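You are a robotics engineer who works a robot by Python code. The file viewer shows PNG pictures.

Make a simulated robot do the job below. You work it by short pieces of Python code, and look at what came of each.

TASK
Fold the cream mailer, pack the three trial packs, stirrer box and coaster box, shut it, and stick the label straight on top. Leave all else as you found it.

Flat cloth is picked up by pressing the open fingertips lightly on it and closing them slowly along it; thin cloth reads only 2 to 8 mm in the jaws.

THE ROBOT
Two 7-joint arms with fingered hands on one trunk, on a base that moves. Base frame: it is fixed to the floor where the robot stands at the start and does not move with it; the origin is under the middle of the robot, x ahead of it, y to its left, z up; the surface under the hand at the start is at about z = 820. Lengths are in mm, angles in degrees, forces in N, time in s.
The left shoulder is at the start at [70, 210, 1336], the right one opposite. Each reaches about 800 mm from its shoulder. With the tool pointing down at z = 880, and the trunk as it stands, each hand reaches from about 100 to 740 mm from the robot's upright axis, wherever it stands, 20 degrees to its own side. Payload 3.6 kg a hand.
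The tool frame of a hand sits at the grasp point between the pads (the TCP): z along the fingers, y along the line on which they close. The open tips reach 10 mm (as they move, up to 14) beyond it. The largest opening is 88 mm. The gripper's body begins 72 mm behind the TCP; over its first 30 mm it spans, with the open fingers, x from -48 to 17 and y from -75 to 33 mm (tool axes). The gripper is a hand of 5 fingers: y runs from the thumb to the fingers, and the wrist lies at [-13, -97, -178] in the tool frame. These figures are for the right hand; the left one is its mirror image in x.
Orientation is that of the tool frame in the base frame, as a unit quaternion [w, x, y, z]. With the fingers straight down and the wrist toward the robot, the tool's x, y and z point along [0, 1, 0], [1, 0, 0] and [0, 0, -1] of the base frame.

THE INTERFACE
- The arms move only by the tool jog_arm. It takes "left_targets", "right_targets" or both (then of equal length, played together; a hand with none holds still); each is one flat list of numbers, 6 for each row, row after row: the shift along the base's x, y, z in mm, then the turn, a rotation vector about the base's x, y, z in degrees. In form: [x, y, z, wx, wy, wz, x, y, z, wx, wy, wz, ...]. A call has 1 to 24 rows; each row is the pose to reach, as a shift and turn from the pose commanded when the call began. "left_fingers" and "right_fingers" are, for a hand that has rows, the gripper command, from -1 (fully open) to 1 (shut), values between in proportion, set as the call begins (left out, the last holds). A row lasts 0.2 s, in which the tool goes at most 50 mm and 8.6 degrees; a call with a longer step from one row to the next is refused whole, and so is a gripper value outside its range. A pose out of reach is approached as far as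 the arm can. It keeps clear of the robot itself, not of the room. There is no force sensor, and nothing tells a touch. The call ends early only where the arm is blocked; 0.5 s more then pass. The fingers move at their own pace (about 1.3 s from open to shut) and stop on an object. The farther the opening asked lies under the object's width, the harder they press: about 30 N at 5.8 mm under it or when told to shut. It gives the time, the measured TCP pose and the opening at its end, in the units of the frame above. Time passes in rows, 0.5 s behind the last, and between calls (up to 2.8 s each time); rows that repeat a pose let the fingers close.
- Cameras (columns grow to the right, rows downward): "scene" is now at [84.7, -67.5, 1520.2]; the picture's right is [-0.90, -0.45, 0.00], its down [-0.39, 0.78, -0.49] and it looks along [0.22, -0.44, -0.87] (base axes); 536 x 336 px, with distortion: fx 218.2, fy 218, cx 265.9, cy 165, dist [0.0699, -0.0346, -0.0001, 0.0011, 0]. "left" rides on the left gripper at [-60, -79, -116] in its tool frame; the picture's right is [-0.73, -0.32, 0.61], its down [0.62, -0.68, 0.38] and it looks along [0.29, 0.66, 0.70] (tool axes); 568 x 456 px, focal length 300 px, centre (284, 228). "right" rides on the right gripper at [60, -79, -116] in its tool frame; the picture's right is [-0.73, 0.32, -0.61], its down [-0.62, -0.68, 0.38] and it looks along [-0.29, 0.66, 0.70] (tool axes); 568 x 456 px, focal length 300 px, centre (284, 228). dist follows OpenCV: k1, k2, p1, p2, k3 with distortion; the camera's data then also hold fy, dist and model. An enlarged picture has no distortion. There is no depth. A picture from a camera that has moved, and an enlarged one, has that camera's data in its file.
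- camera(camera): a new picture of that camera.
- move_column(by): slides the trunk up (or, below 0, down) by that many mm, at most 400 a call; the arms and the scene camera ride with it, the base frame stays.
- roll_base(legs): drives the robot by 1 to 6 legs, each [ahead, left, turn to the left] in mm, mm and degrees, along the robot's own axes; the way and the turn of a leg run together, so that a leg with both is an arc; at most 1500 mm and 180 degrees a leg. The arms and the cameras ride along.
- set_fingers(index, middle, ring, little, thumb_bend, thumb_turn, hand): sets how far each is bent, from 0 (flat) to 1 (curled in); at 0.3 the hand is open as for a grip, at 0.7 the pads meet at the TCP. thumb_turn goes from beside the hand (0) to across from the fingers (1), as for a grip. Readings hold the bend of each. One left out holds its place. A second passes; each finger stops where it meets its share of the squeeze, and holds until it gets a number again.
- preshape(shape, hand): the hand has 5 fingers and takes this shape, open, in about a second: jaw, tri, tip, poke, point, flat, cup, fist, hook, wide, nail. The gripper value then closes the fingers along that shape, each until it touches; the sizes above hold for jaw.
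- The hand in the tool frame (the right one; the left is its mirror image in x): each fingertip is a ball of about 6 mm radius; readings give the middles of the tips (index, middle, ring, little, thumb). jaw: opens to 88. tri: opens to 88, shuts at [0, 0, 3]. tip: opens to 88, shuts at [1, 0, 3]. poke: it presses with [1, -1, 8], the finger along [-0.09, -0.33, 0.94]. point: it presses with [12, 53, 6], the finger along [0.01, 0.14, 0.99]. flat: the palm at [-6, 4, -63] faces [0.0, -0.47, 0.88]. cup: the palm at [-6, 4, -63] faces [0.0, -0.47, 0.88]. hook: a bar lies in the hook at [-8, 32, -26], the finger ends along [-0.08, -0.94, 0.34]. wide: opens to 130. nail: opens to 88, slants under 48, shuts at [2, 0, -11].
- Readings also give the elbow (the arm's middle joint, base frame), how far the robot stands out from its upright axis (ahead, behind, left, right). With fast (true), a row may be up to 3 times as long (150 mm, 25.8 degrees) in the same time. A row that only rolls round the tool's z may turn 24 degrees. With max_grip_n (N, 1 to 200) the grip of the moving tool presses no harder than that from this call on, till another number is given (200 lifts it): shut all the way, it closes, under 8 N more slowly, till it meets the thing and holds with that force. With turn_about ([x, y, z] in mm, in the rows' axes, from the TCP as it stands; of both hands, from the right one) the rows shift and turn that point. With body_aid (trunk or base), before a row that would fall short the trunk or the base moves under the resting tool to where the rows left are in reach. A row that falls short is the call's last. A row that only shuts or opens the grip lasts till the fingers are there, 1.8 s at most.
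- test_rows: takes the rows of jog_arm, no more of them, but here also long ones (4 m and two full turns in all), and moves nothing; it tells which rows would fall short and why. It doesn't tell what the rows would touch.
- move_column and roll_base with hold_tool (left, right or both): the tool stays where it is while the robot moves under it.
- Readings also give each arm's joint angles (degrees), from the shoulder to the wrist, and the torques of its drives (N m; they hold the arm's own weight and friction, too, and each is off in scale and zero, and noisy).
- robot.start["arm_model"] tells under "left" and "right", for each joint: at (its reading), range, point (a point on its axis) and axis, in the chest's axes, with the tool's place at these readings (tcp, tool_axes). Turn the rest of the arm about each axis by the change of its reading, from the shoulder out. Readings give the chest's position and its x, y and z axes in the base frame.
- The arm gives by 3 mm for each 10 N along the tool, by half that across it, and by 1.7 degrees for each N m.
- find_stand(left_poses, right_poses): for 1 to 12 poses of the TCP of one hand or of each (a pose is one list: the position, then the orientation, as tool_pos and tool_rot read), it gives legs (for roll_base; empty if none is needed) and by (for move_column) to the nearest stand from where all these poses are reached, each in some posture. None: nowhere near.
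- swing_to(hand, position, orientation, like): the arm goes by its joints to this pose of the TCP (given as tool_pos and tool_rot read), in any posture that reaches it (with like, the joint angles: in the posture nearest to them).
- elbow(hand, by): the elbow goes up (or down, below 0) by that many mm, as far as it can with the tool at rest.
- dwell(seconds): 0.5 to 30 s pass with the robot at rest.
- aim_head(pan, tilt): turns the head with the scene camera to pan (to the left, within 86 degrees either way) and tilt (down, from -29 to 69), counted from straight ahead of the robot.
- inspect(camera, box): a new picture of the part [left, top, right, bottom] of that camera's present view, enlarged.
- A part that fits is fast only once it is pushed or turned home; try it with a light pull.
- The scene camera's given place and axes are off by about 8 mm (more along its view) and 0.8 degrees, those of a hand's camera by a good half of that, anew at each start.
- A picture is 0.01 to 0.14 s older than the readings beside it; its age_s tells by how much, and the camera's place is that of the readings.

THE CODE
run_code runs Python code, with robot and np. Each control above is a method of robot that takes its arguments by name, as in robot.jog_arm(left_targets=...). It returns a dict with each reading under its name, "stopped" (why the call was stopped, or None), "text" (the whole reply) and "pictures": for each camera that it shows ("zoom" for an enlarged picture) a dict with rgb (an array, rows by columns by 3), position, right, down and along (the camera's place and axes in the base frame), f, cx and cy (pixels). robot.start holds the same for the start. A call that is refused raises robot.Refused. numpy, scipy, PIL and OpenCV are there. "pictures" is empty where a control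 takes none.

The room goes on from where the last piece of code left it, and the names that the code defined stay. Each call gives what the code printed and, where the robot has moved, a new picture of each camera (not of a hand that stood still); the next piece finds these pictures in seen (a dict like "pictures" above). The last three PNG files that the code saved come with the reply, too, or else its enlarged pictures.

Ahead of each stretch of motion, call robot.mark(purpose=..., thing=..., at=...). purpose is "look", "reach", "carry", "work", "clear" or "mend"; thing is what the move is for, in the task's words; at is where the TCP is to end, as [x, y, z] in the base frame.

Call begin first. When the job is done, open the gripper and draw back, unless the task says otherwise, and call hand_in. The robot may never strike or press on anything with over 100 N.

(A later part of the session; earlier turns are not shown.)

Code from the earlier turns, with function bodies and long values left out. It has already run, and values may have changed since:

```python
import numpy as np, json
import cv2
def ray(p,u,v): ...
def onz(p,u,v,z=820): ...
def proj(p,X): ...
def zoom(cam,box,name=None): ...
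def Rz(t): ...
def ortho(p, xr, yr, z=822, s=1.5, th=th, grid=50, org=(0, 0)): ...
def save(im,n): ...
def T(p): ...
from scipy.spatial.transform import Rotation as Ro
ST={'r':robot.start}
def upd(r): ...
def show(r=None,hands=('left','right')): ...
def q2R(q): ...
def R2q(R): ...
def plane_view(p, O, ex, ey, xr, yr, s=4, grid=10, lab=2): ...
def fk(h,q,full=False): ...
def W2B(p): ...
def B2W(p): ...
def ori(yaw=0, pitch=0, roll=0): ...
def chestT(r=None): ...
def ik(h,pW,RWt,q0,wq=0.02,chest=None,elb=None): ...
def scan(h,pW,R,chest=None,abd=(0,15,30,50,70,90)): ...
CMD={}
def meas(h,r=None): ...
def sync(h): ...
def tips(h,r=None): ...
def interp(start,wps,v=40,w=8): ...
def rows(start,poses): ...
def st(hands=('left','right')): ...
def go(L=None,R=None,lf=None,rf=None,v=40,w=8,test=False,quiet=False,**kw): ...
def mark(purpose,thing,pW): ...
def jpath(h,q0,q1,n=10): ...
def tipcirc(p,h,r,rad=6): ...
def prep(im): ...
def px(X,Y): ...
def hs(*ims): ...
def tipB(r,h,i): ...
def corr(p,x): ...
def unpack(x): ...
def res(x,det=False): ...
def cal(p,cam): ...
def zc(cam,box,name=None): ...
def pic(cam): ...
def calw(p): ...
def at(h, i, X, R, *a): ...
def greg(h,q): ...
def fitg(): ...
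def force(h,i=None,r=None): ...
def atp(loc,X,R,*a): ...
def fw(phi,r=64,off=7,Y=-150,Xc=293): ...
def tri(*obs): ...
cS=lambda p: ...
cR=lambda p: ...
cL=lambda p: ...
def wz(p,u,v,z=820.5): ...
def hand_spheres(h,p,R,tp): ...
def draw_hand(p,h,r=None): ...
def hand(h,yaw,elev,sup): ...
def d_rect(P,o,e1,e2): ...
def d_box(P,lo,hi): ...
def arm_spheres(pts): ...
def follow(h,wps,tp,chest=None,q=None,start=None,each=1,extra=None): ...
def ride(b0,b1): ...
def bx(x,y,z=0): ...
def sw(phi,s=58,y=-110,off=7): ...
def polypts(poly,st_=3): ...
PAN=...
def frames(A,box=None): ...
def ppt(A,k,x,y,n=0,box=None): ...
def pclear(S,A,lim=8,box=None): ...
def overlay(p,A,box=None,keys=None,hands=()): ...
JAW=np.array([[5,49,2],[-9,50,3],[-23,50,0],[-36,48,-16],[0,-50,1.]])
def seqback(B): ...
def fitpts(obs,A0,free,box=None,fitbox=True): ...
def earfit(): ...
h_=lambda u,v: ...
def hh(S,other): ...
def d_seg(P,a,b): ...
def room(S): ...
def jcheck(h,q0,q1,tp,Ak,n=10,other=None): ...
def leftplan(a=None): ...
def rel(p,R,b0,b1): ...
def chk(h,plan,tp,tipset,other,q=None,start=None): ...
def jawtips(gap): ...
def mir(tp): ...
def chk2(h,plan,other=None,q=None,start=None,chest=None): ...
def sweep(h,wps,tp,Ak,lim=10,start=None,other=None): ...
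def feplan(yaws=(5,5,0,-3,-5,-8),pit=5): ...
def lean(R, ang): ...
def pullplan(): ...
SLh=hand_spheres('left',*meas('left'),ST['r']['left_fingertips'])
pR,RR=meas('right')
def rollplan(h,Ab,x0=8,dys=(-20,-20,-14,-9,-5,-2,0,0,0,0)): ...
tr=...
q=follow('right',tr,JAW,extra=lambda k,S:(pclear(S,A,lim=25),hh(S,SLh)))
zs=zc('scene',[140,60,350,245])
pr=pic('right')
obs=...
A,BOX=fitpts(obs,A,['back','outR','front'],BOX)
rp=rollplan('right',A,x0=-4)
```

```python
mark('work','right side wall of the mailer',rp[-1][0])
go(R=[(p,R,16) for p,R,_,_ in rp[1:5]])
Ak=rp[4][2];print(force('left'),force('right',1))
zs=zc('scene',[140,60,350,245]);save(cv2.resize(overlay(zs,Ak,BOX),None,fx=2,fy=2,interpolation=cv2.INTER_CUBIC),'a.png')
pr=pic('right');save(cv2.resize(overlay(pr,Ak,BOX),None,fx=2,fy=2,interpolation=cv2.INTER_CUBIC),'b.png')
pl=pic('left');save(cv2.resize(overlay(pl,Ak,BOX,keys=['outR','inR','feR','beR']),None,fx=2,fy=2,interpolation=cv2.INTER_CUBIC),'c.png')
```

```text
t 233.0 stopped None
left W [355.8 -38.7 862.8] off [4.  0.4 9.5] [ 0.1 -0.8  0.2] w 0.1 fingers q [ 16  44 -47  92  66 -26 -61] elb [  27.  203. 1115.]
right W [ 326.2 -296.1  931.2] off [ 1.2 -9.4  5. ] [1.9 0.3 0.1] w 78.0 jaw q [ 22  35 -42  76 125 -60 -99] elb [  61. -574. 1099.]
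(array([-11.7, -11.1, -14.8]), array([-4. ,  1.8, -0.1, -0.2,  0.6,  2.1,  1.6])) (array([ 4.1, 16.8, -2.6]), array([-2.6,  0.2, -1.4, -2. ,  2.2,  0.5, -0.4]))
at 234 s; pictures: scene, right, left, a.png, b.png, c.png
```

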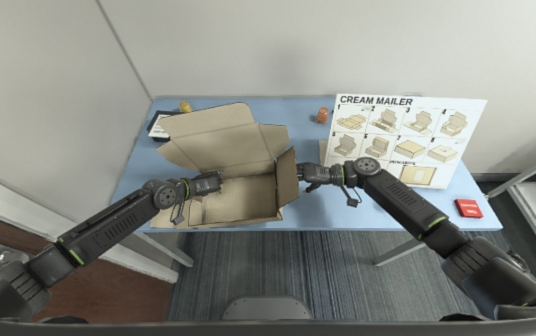

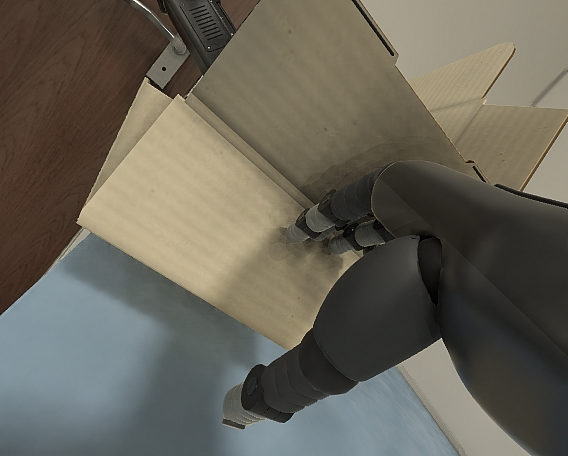

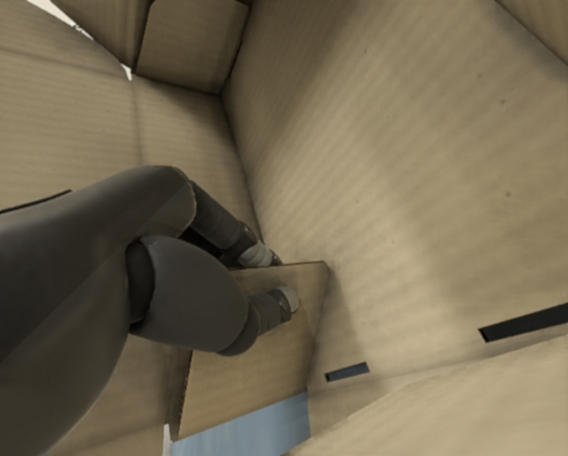

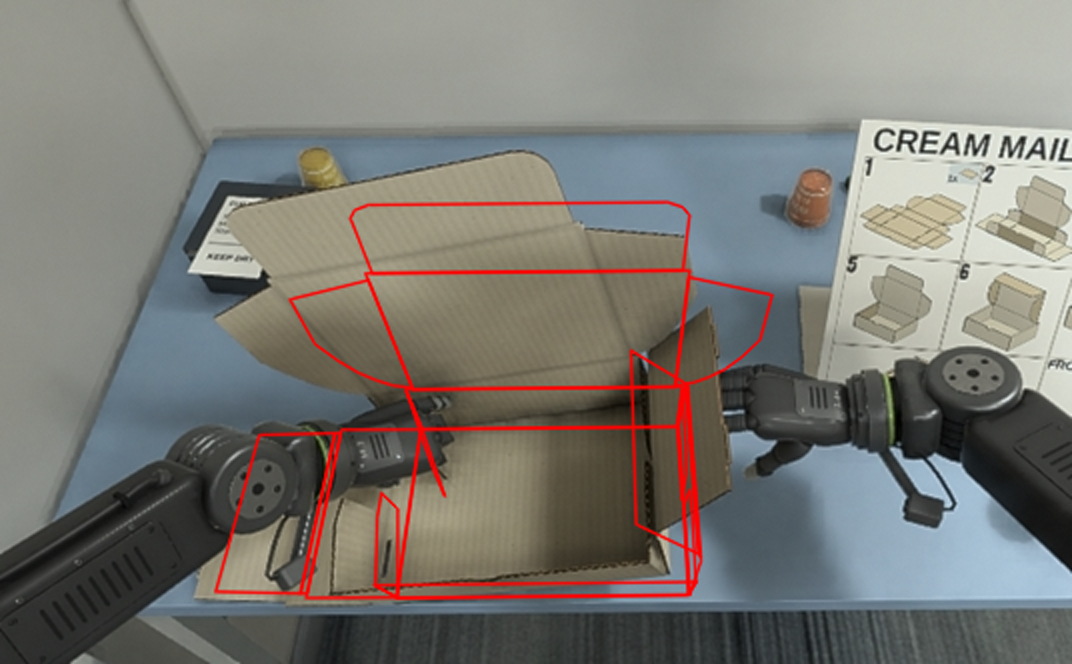

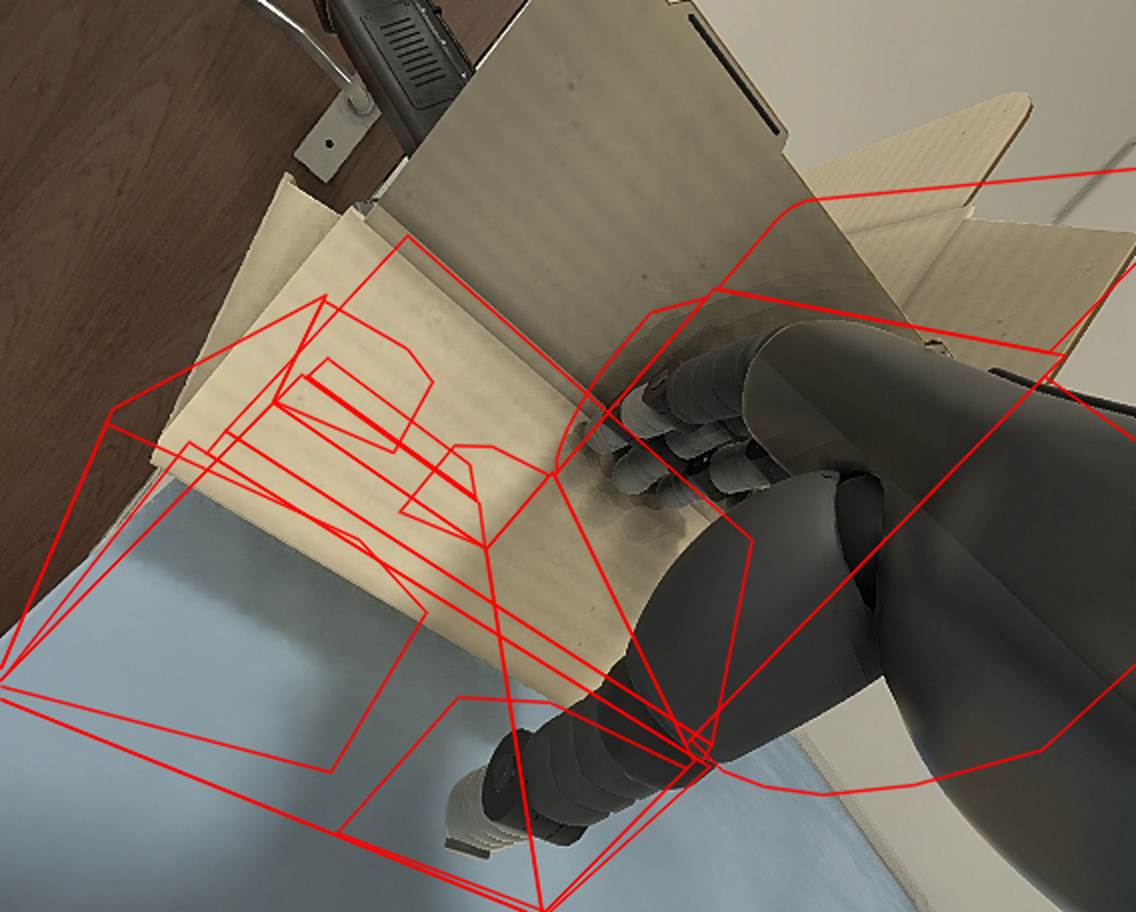

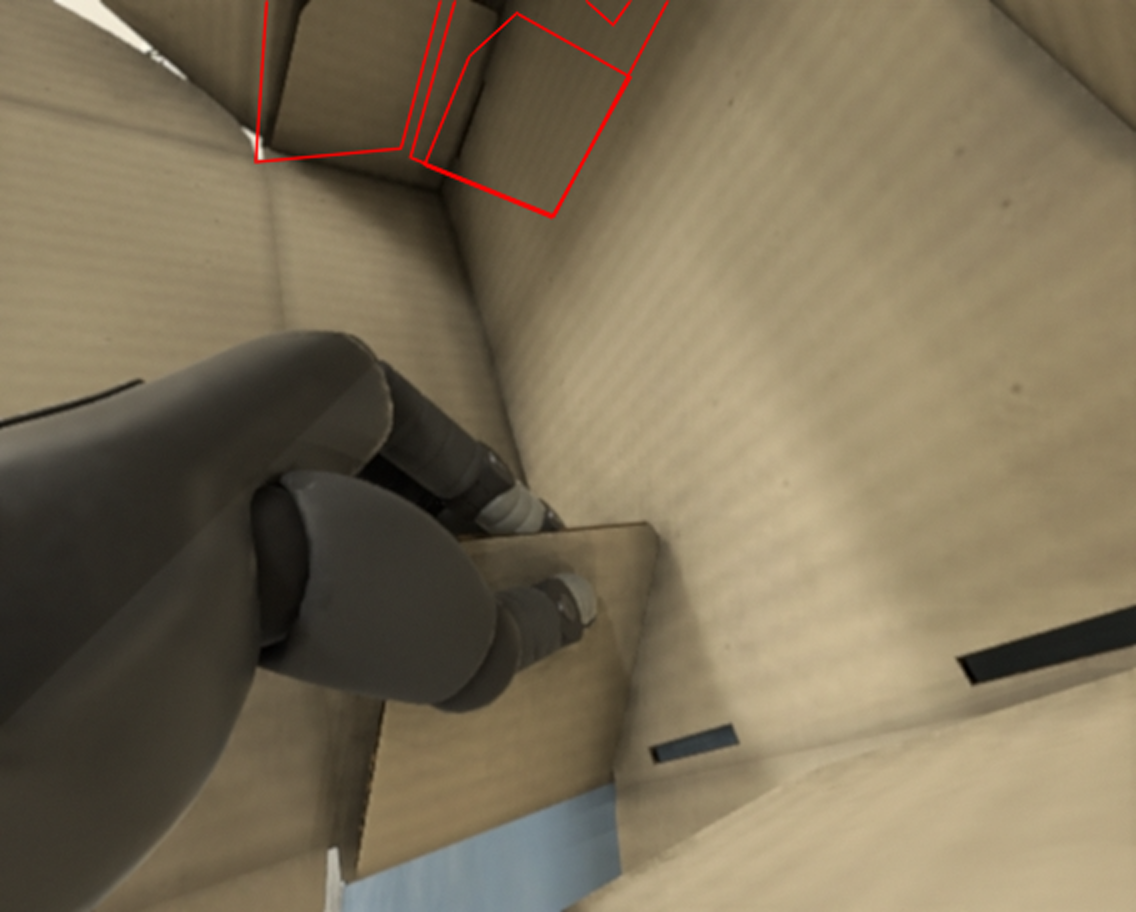

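```python
def frames(A,box=None):
    box=box or BOX;Fr={}
    R0=Rz(np.radians(box['a']));t0=np.r_[box['c'],821.5+A.get('dz',0)]
    if A.get('roll'):  # right side up, about the left crease
        Rt=Ro.from_rotvec([-np.radians(A['roll']),0,0]).as_matrix();e=np.array([0,131.5,0]);t0=t0+R0@(e-Rt@e);R0=R0@Rt
    if A.get('pit'):  # front up, about the back crease
        Rt=Ro.from_rotvec([0,np.radians(A['pit']),0]).as_matrix();e=np.array([87.5,0,0]);t0=t0+R0@(e-Rt@e);R0=R0@Rt
    for k,(par,o,ax,_) in PAN.items():
        if par is None: Fr[k]=(R0,t0);continue
        Rp,tp=Fr[par];o=np.r_[o,0.];Rk=Ro.from_rotvec(np.r_[ax,0.]*np.radians(A.get(k,0))).as_matrix()
        Fr[k]=(Rp@Rk,Rp@(o-Rk@o)+tp)
    return Fr
def big(p,Ak,name,box=None,keys=None): save(cv2.resize(overlay(p,Ak,box or BOX,keys),None,fx=2,fy=2,interpolation=cv2.INTER_CUBIC),name)
obs=[(zs,'lid',(333,-123),h_(585,224)),(zs,'wingL',(302,191),h_(215,318)),(zs,'wingR',(302,-191),h_(690,236)),(zs,'inR',(81,-294),h_(710,307)),(zs,'inR',(-81,-294),h_(727,490)),(zs,'front',(-164.5,-130),h_(668,572)),(zs,'front',(-164.5,130),h_(331,592)),(zs,'inL',(-81,294),h_(194,596)),
(pr,'outR',(-87,-131.5),h_(152,460)),(pr,'outR',(-87,-212),h_(355,210)),(pr,'front',(-164.5,-130),h_(288,175)),(pr,'lid',(333,-123),h_(972,207)),
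(pl,'base',(87.5,-131.5),h_(441,188)),(pl,'back',(164.5,-130),h_(262,150)),(pl,'base',(87.5,131.5),h_(615,775)),(pl,'base',(46,127),h_(694,744))]
Ax,Bx=fitpts(obs,dict(A,roll=15,pit=0,outR=55,inR=5,spR=3,outL=14,wingR=0,lid=0),['roll','pit','back','lid','wingR','front','outR','inR','outL'],BOX)
big(zs,Ax,'a.png',Bx);big(pr,Ax,'b.png',Bx);big(pl,Ax,'c.png',Bx)
```

```text
fit {'roll': 13.6, 'pit': -0.6, 'back': 89.8, 'lid': 1.7, 'wingR': -0.7, 'front': 76.2, 'outR': 85.7, 'inR': -49.0, 'outL': 17.8} [ 321.6 -135.6] 0.3 res [ 1.1  3.2  2.5  1.1  1.6 11.6  4.4  0.9  1.   1.   1.3  1.7  2.1  5.
  2.5  4.6]
at 234 s; pictures: a.png, b.png, c.png
```

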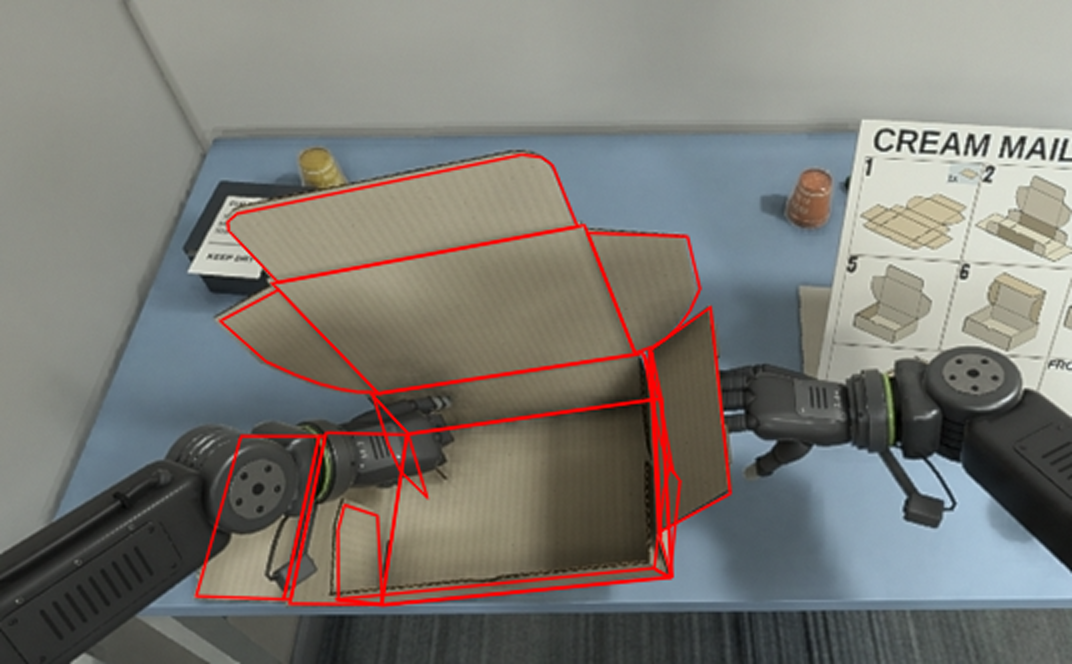

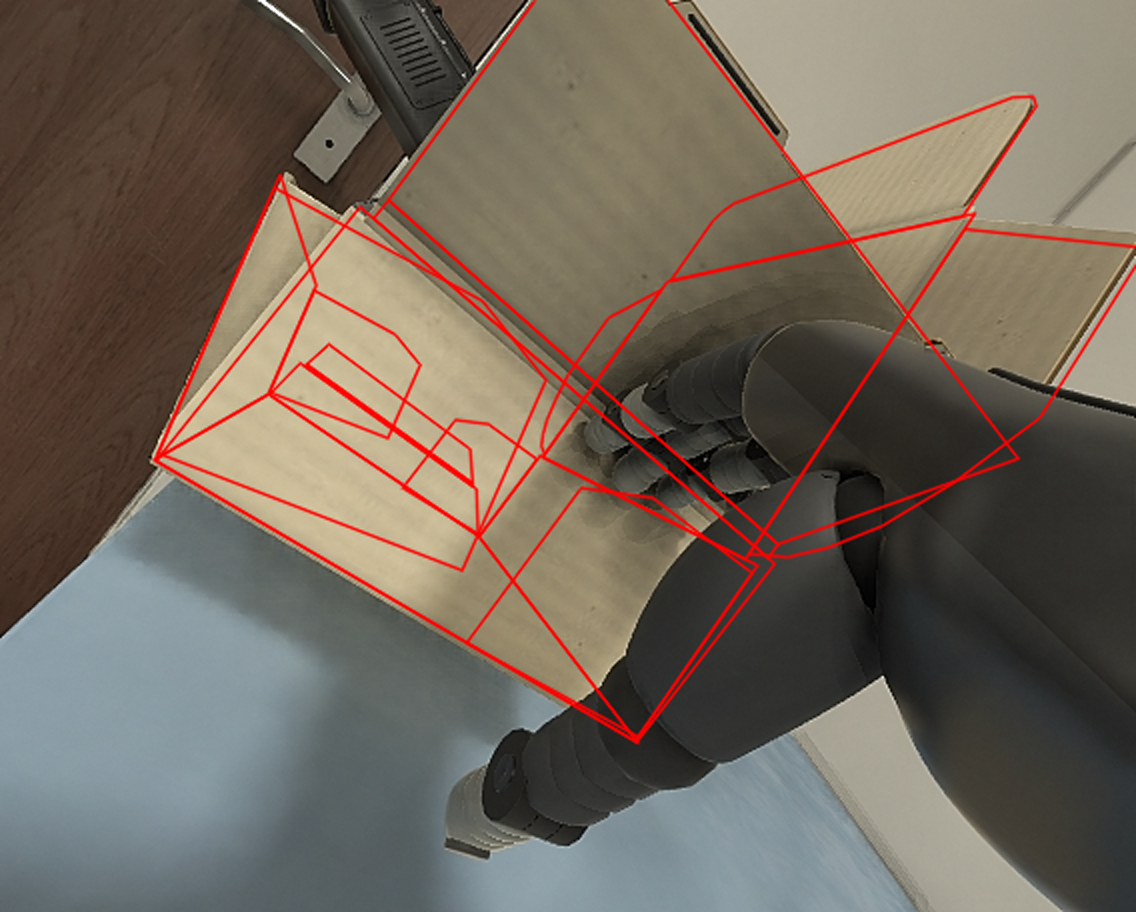

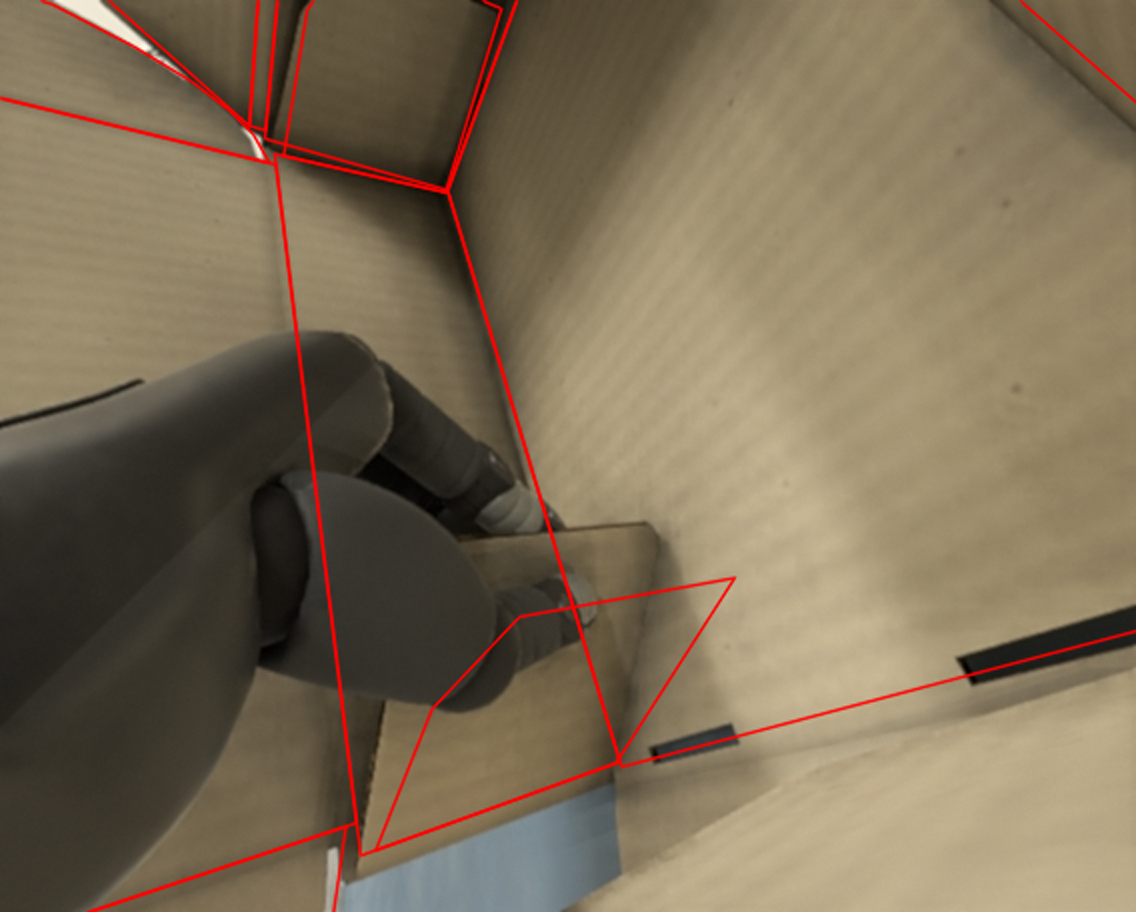

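```python
mark('mend','right side wall of the mailer',rp[2][0])
go(R=[(rp[3][0]+[0,0,-6],rp[3][1],10),(rp[2][0]+[0,0,-4],rp[2][1],12)])
Ak=dict(A,outR=62,inR=-10);print(force('left'),force('right',1),tips('left').round(1))
zs=zc('scene',[140,60,350,245]);pr=pic('right');pl=pic('left')
big(zs,Ak,'a.png');big(pr,Ak,'b.png');big(pl,Ak,'c.png')
```

```text
t 238.1 stopped None
left W [352.  -40.2 855.1] off [ 0.2 -1.   1.8] [ 0.5 -0.1 -0.1] w 0.1 fingers q [ 15  43 -47  92  64 -26 -60] elb [  25.  199. 1111.]
right W [ 318.5 -395.   917.3] off [ 0.   1.6 -1.5] [ 0.1  0.  -0.3] w 81.0 jaw q [  14   46  -35   79  128  -57 -100] elb [  21. -623. 1122.]
(array([ 0.4, -3.6, -4.9]), array([-1.7, -3.5,  3.7, -0.9,  0.9, -1.4, -1.1])) (array([0.5, 0.2, 0.6]), array([-4.1, -0.3, -0.9, -1.8,  2.4,  0.6, -0.5])) [[355.4 -49.8 851.2]
 [365.4 -41.6 856.9]
 [373.  -37.2 865.7]
 [397.3 -62.1 888.7]
 [351.7 -38.  855.3]]
at 238 s; pictures: scene, right, left, a.png, b.png, c.png
```

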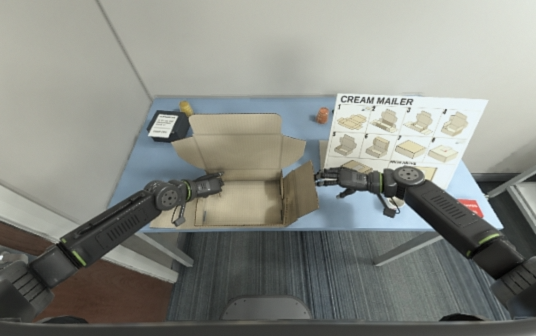

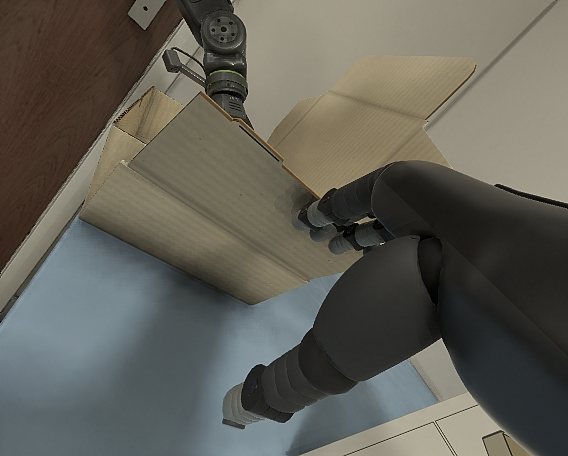

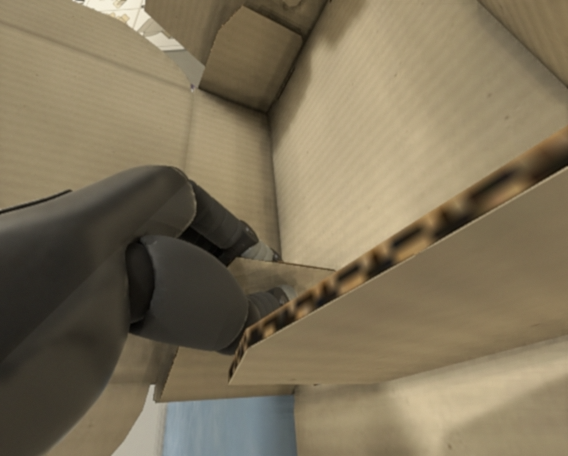

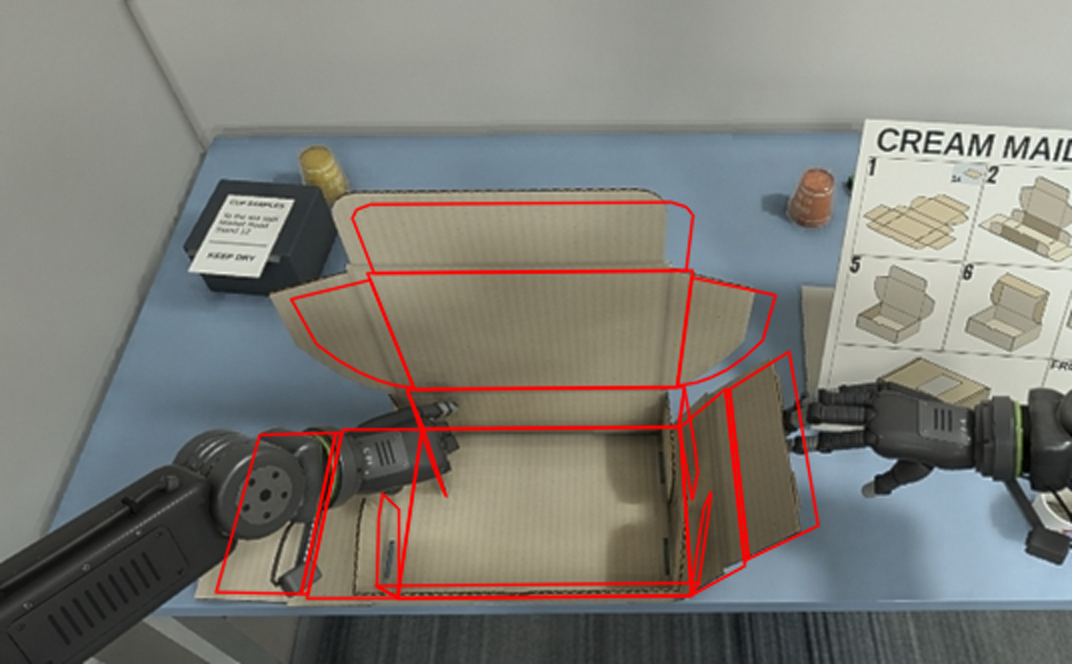

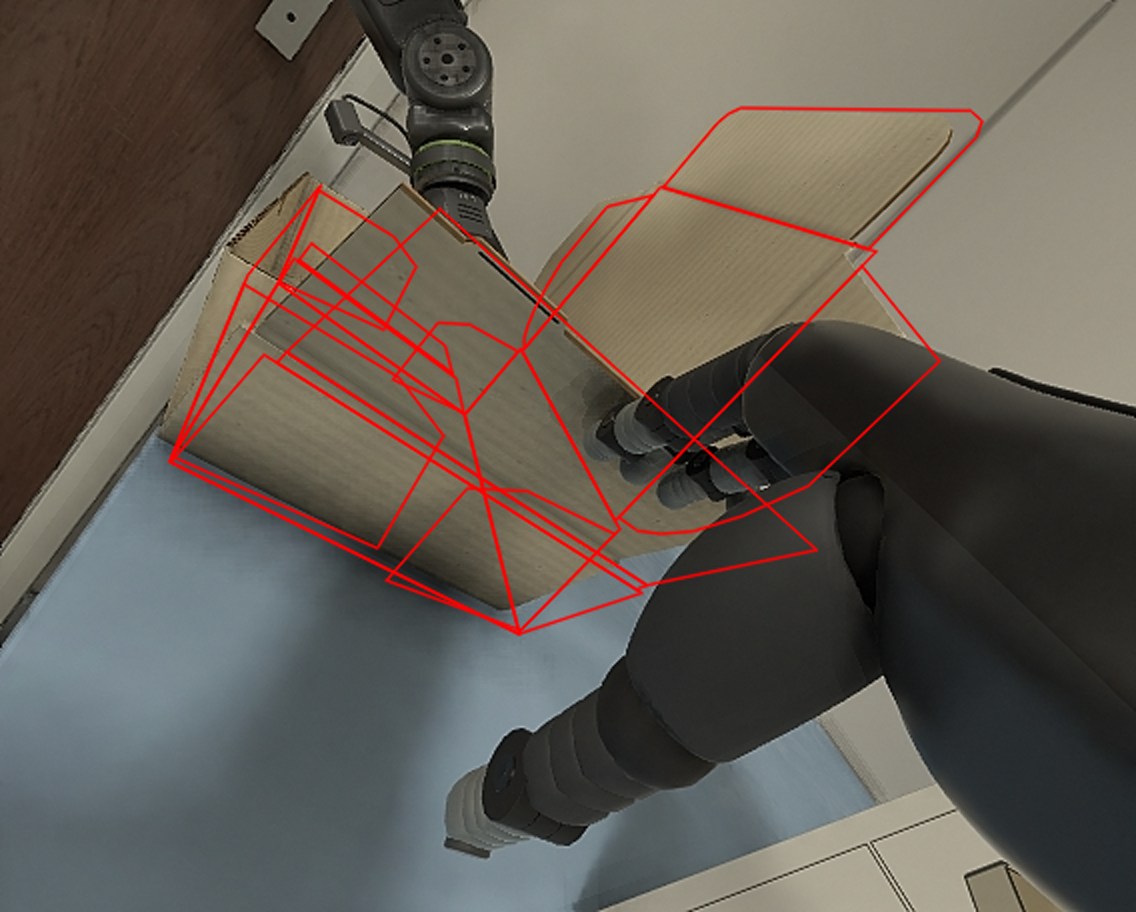

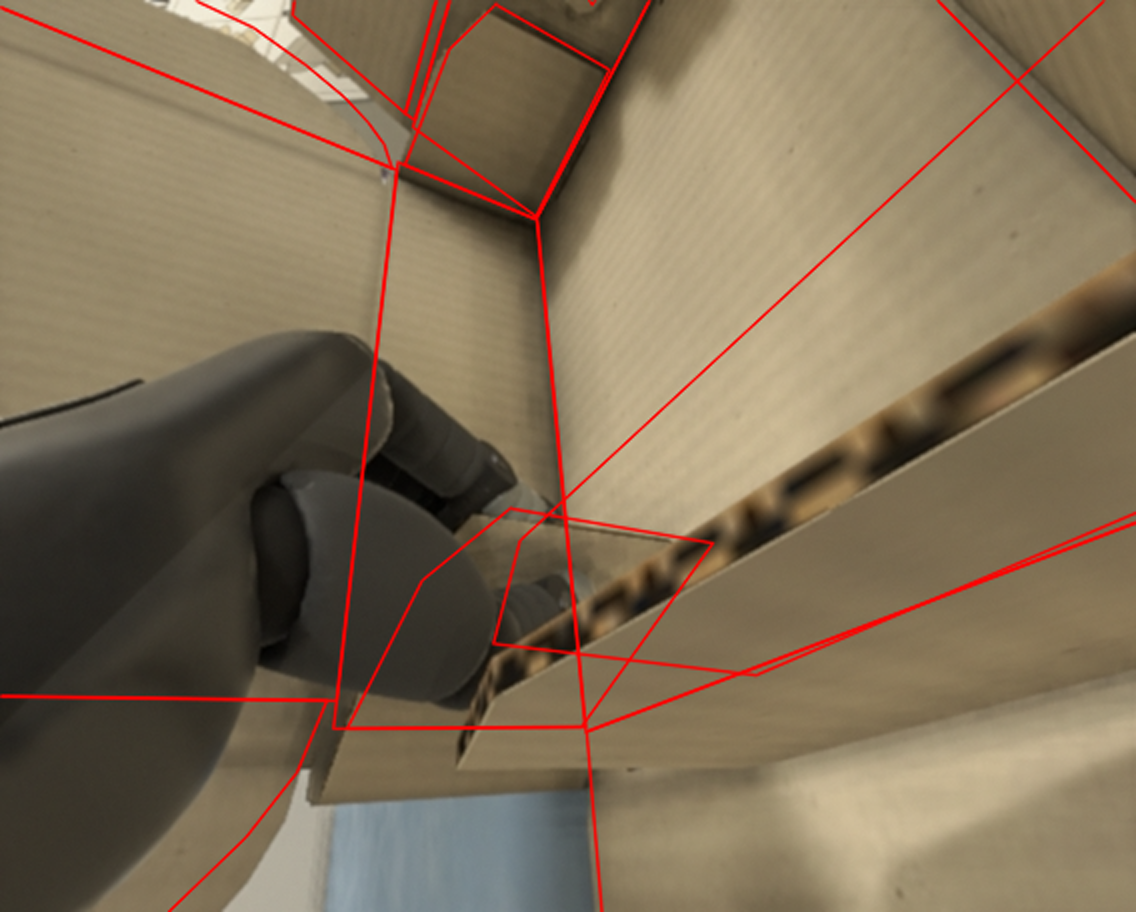

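```python
obs=[(zs,'lid',(333,-123),h_(664,268)),(zs,'wingL',(302,191),h_(270,294)),(zs,'wingR',(302,-191),h_(754,291)),(zs,'inR',(81,-294),h_(772,360)),(zs,'inR',(-81,-294),h_(801,530)),(zs,'base',(-46,127),h_(388,561)),(zs,'base',(46,-127),h_(661,468)),(zs,'base',(-46,-127),h_(667,557)),(zs,'front',(-164.5,130),h_(354,595)),(zs,'inL',(-81,294),h_(195,595)),
(pr,'inR',(-81,-294),h_(402,184)),(pr,'outR',(-87,-212),h_(240,325)),(pr,'base',(-87.5,-131.5),h_(160,436)),(pr,'base',(87.5,-131.5),h_(503,608)),(pr,'front',(-164.5,-130),h_(228,247)),(pr,'lid',(333,-123),h_(850,245)),
(pl,'back',(164.5,130),h_(310,803)),(pl,'base',(87.5,131.5),h_(588,788)),(pl,'beL',(146,211),h_(472,515)),(pl,'base',(87.5,-131.5),h_(537,222))]
Ax,Bx=fitpts(obs,dict(A,roll=0,outR=60,inR=-5,spR=0,beL=128),['roll','back','lid','front','outR','inR','beL'],BOX)
big(zs,Ax,'a.png',Bx);big(pr,Ax,'b.png',Bx);big(pl,Ax,'c.png',Bx)
Re,te=frames(Ax,Bx)['beL'];print([(Re.T@(t-te)-[87.5,130,0]).round(1) for t in tips('left')]);print(ST['r']['left_bend'])
```

```text
fit {'roll': 0.1, 'back': 86.8, 'lid': 3.8, 'front': 76.3, 'outR': 58.5, 'inR': -3.0, 'beL': 126.8} [ 320.9 -132.2] -0.1 res [4.5 1.3 1.4 1.6 3.  1.8 0.2 1.6 1.6 1.7 0.8 1.8 3.  1.6 0.8 1.6 3.6 2.8
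 0.7 2.2]
[array([26.6, 72.3,  5.3]), array([32.9, 59.7,  4.5]), array([42.1, 51.3,  5.3]), array([66.4, 47.9, 38.9]), array([30.5, 68.3, -6.5])]
[0.64, 0.7, 0.71, 0.39, 0.72, 1.0]
at 238 s; pictures: a.png, b.png, c.png
```

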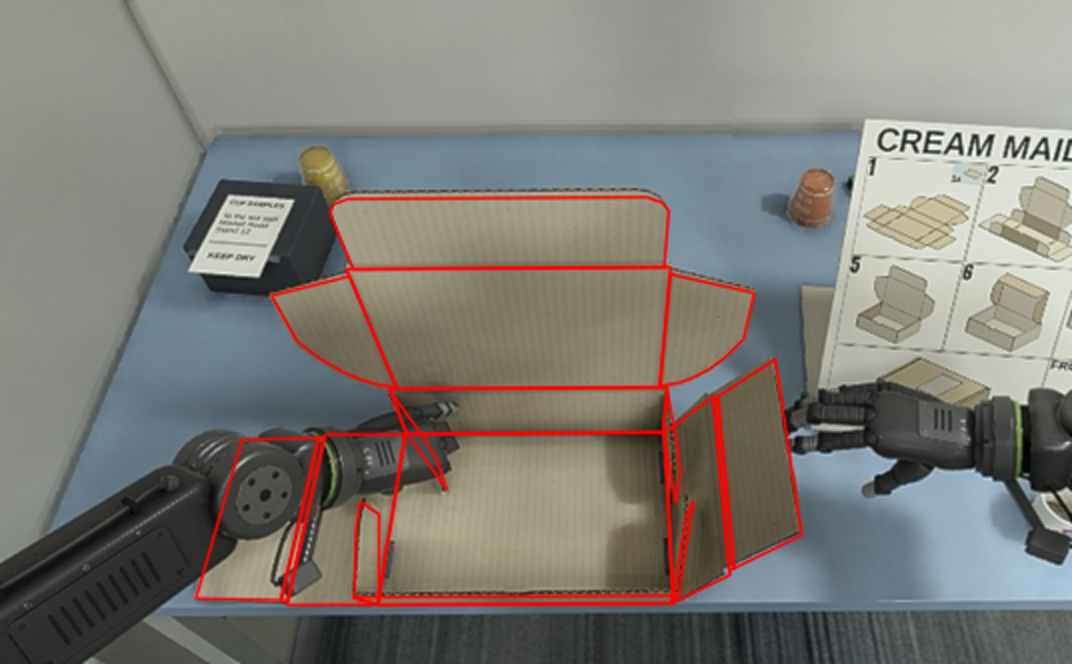

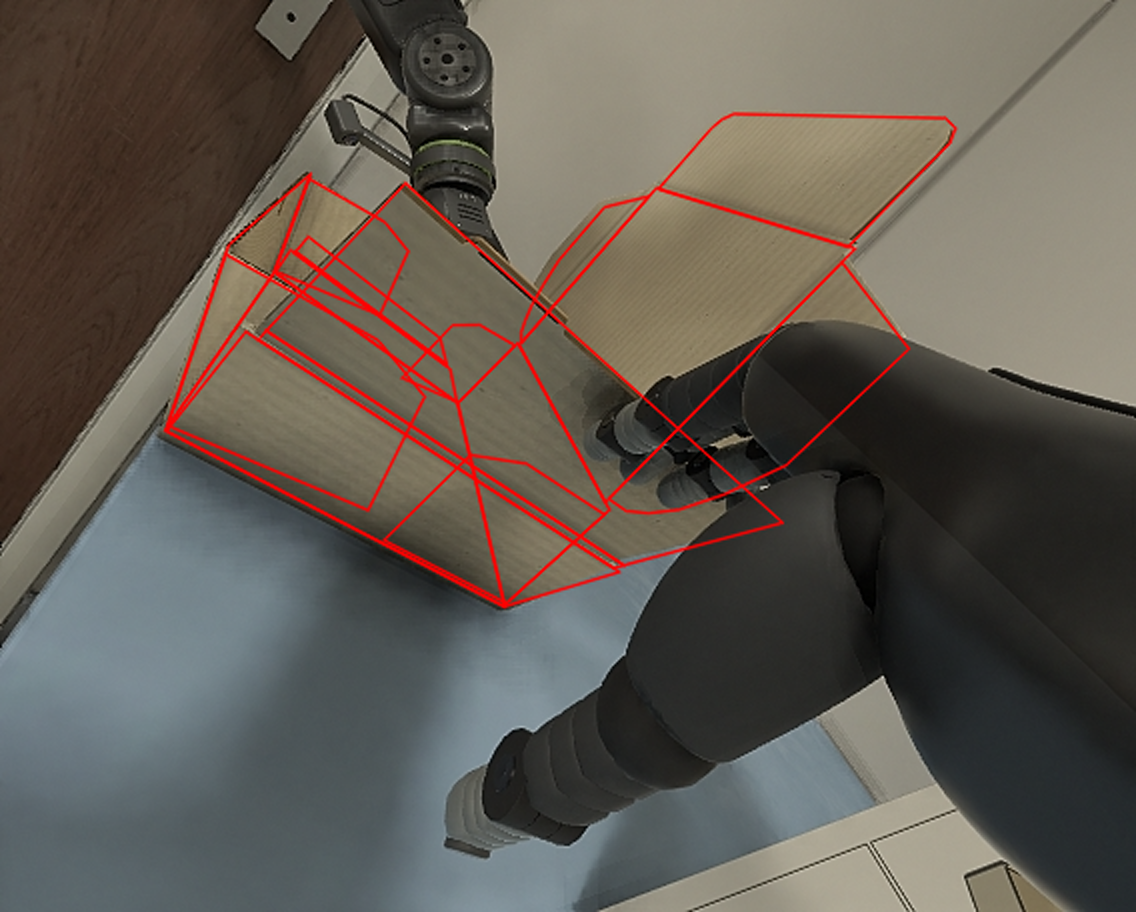

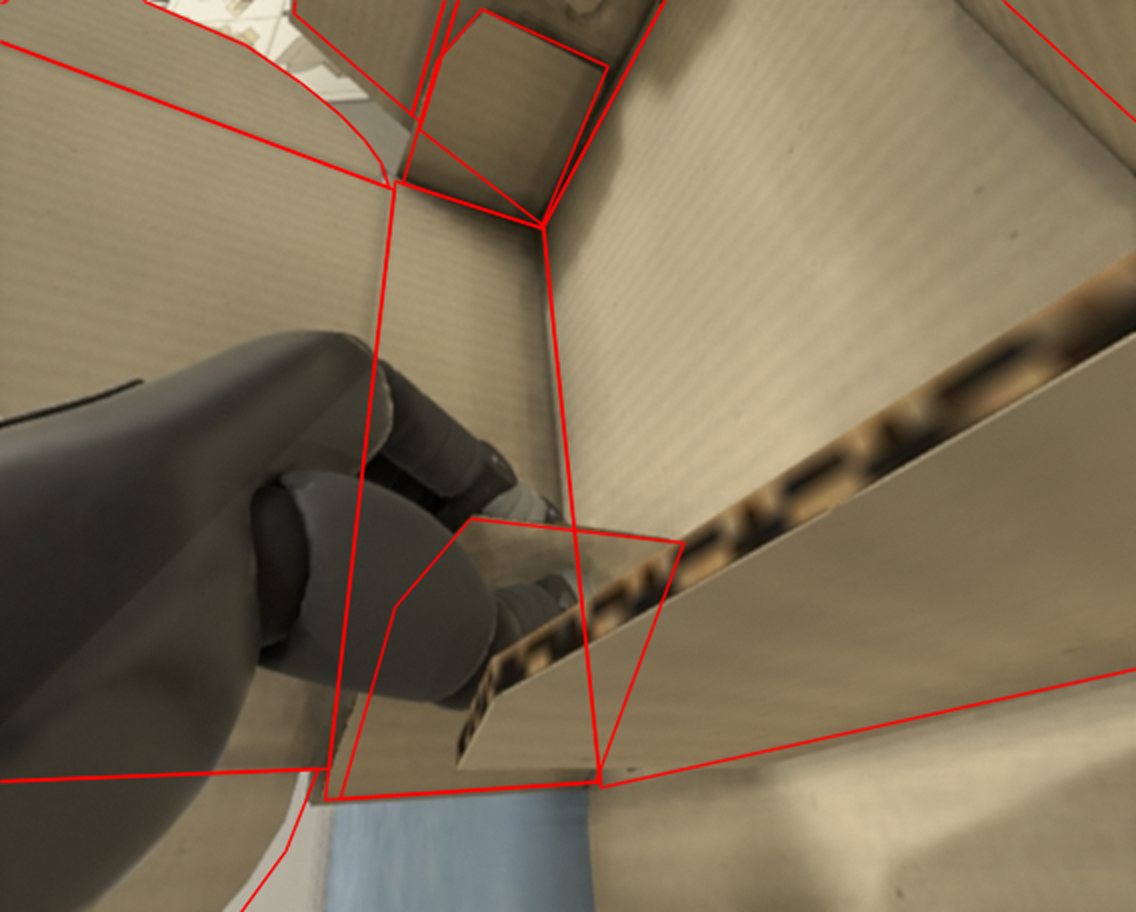

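```python
A,BOX=dict(Ax,roll=0),Bx
rp=rollplan('right',dict(A,outR=40),x0=-4)
mark('work','right side wall of the mailer',rp[-1][0])
go(L=[(CMD['left'][0]+[1,0,2],CMD['left'][1])],R=[(rp[2][0]+[0,-3,0],rp[2][1],14),(rp[3][0],rp[3][1],14),((rp[3][0]+rp[4][0])/2+[0,0,3],rp[4][1],14)])
Ak=dict(rp[4][2],spR=12,inR=12);print(force('left'),force('right',1))
zs=zc('scene',[140,60,350,245]);pr=pic('right');pl=pic('left')
big(zs,Ak,'a.png');big(pr,Ak,'b.png');big(pl,Ak,'c.png')
```

```text
t 240.5 stopped None
left W [353.8 -40.2 856.4] off [ 1.  -1.   1.1] [ 0.3  0.  -0.1] w 0.1 fingers q [ 16  43 -47  92  64 -27 -60] elb [  26.  201. 1111.]
right W [ 318.9 -298.2  932.4] off [ 2.  -0.8 -2.7] [-0.2  0.2 -0. ] w 81.7 jaw q [ 21  38 -43  80 125 -57 -97] elb [  55. -587. 1108.]
(array([ 0.8, -5.1, -5.4]), array([-1.8, -4. ,  3.7, -0.1, -0.4, -1.7, -0.1])) (array([1.1, 1.9, 0.4]), array([-3.6, -0.1, -1. , -2.1,  2.3,  0.5, -0.6]))
at 241 s; pictures: scene, right, a.png, b.png, c.png
```

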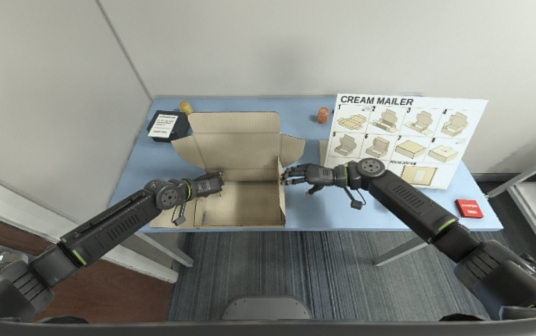

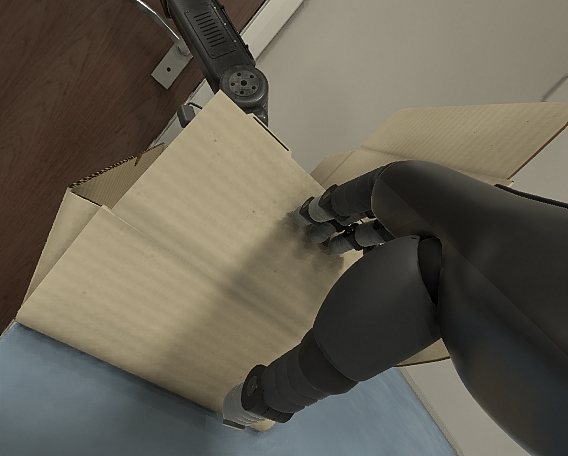

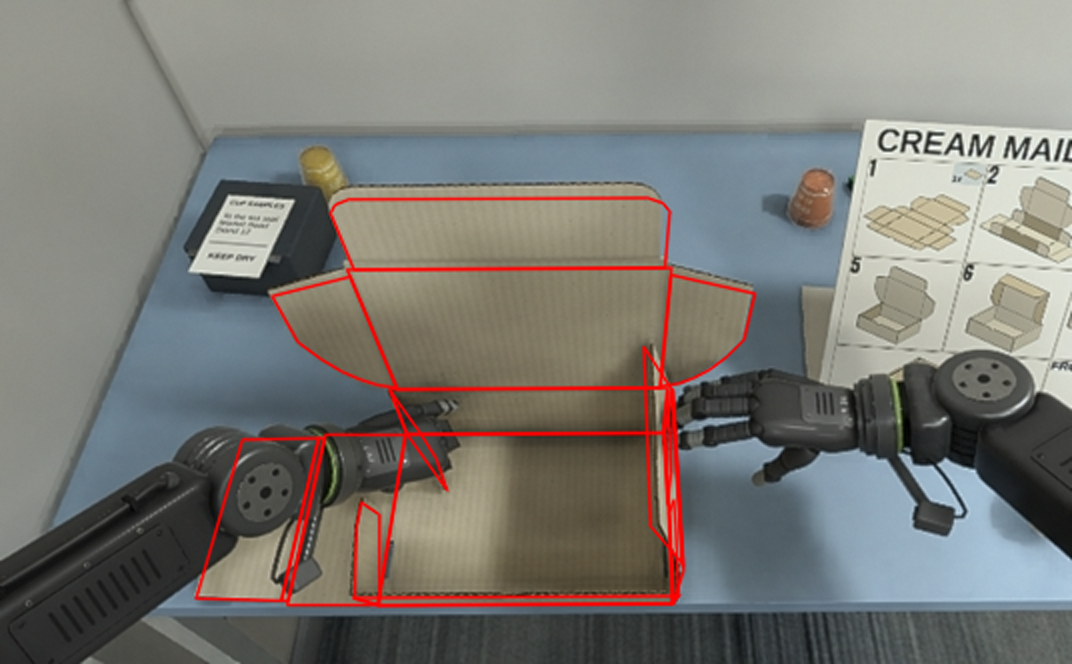

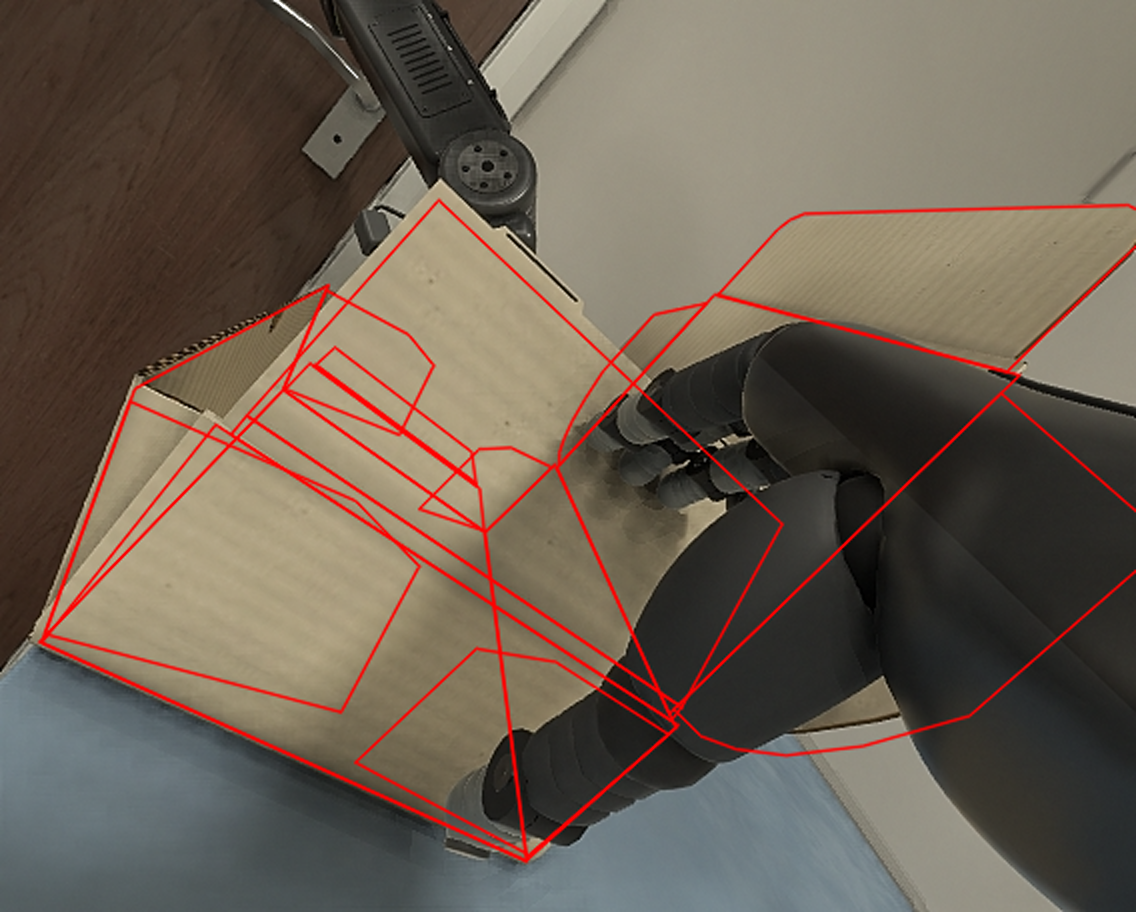

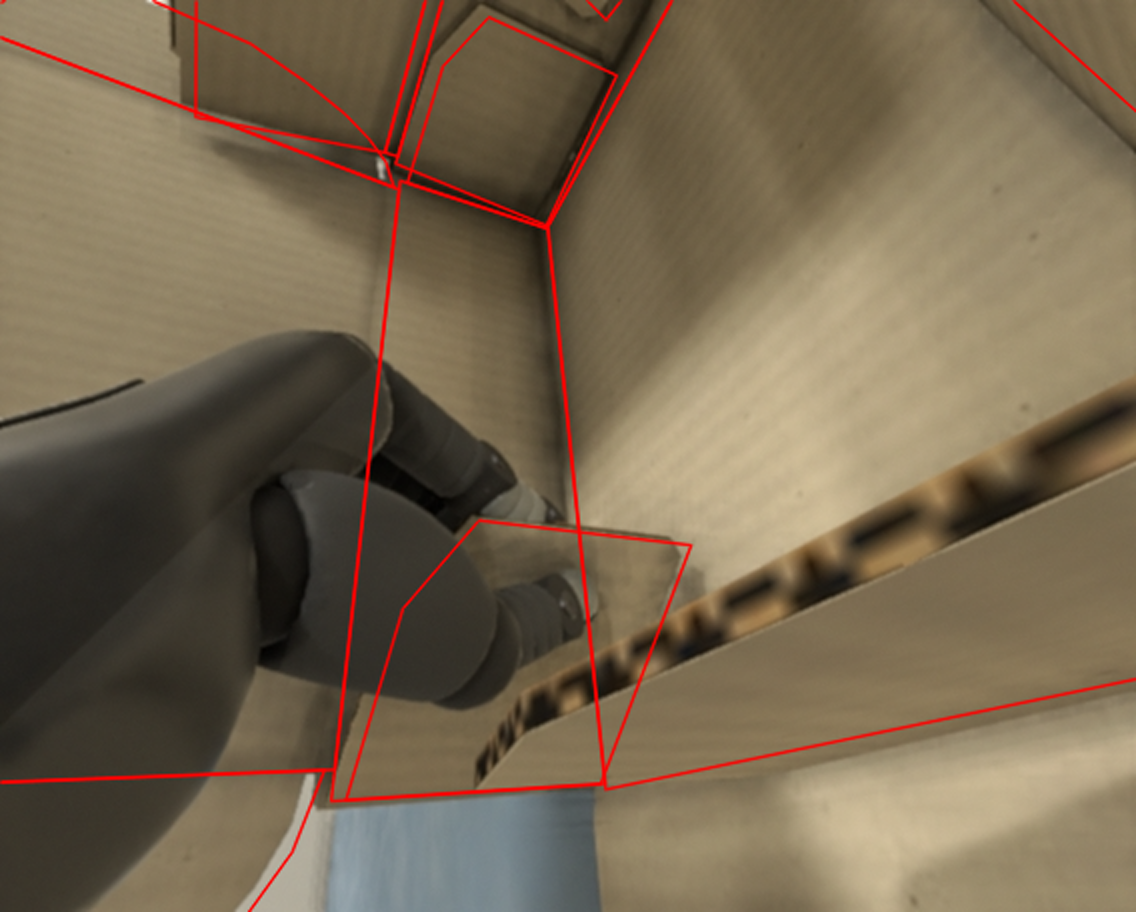

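```python
go(R=[(p,R,12) for p,R,_,_ in rp[4:7]])
Ak=rp[6][2];print(force('left'),force('right',1))
zs=zc('scene',[140,60,350,245]);pr=pic('right');pl=pic('left')
big(zs,Ak,'a.png');big(pr,Ak,'b.png',keys=['outR','spR','inR','front']);big(pl,Ak,'c.png',keys=['outR','spR','inR','back'])
```

```text
t 244.7 stopped None
left W [353.9 -39.9 855.9] off [ 1.  -0.8  0.6] [ 0.4  0.2 -0.2] w 0.1 fingers q [ 16  43 -47  92  64 -27 -60] elb [  26.  201. 1111.]
right W [ 322.9 -246.4  894.4] off [ 1.1 -0.3  0.8] [ 0.2  0.2 -0. ] w 81.8 jaw q [ 30  31 -55  77 108 -52 -85] elb [  96. -553. 1109.]
(array([-0.3, -4.3, -3.4]), array([-1.7, -4.2,  4.2, -0.8,  0.5, -1.8, -0.5])) (array([ 0.2,  0.5, -0.9]), array([-3. , -0.1,  0.1, -2.7,  2.2,  0.4, -0.7]))
at 245 s; pictures: scene, right, a.png, b.png, c.png
```

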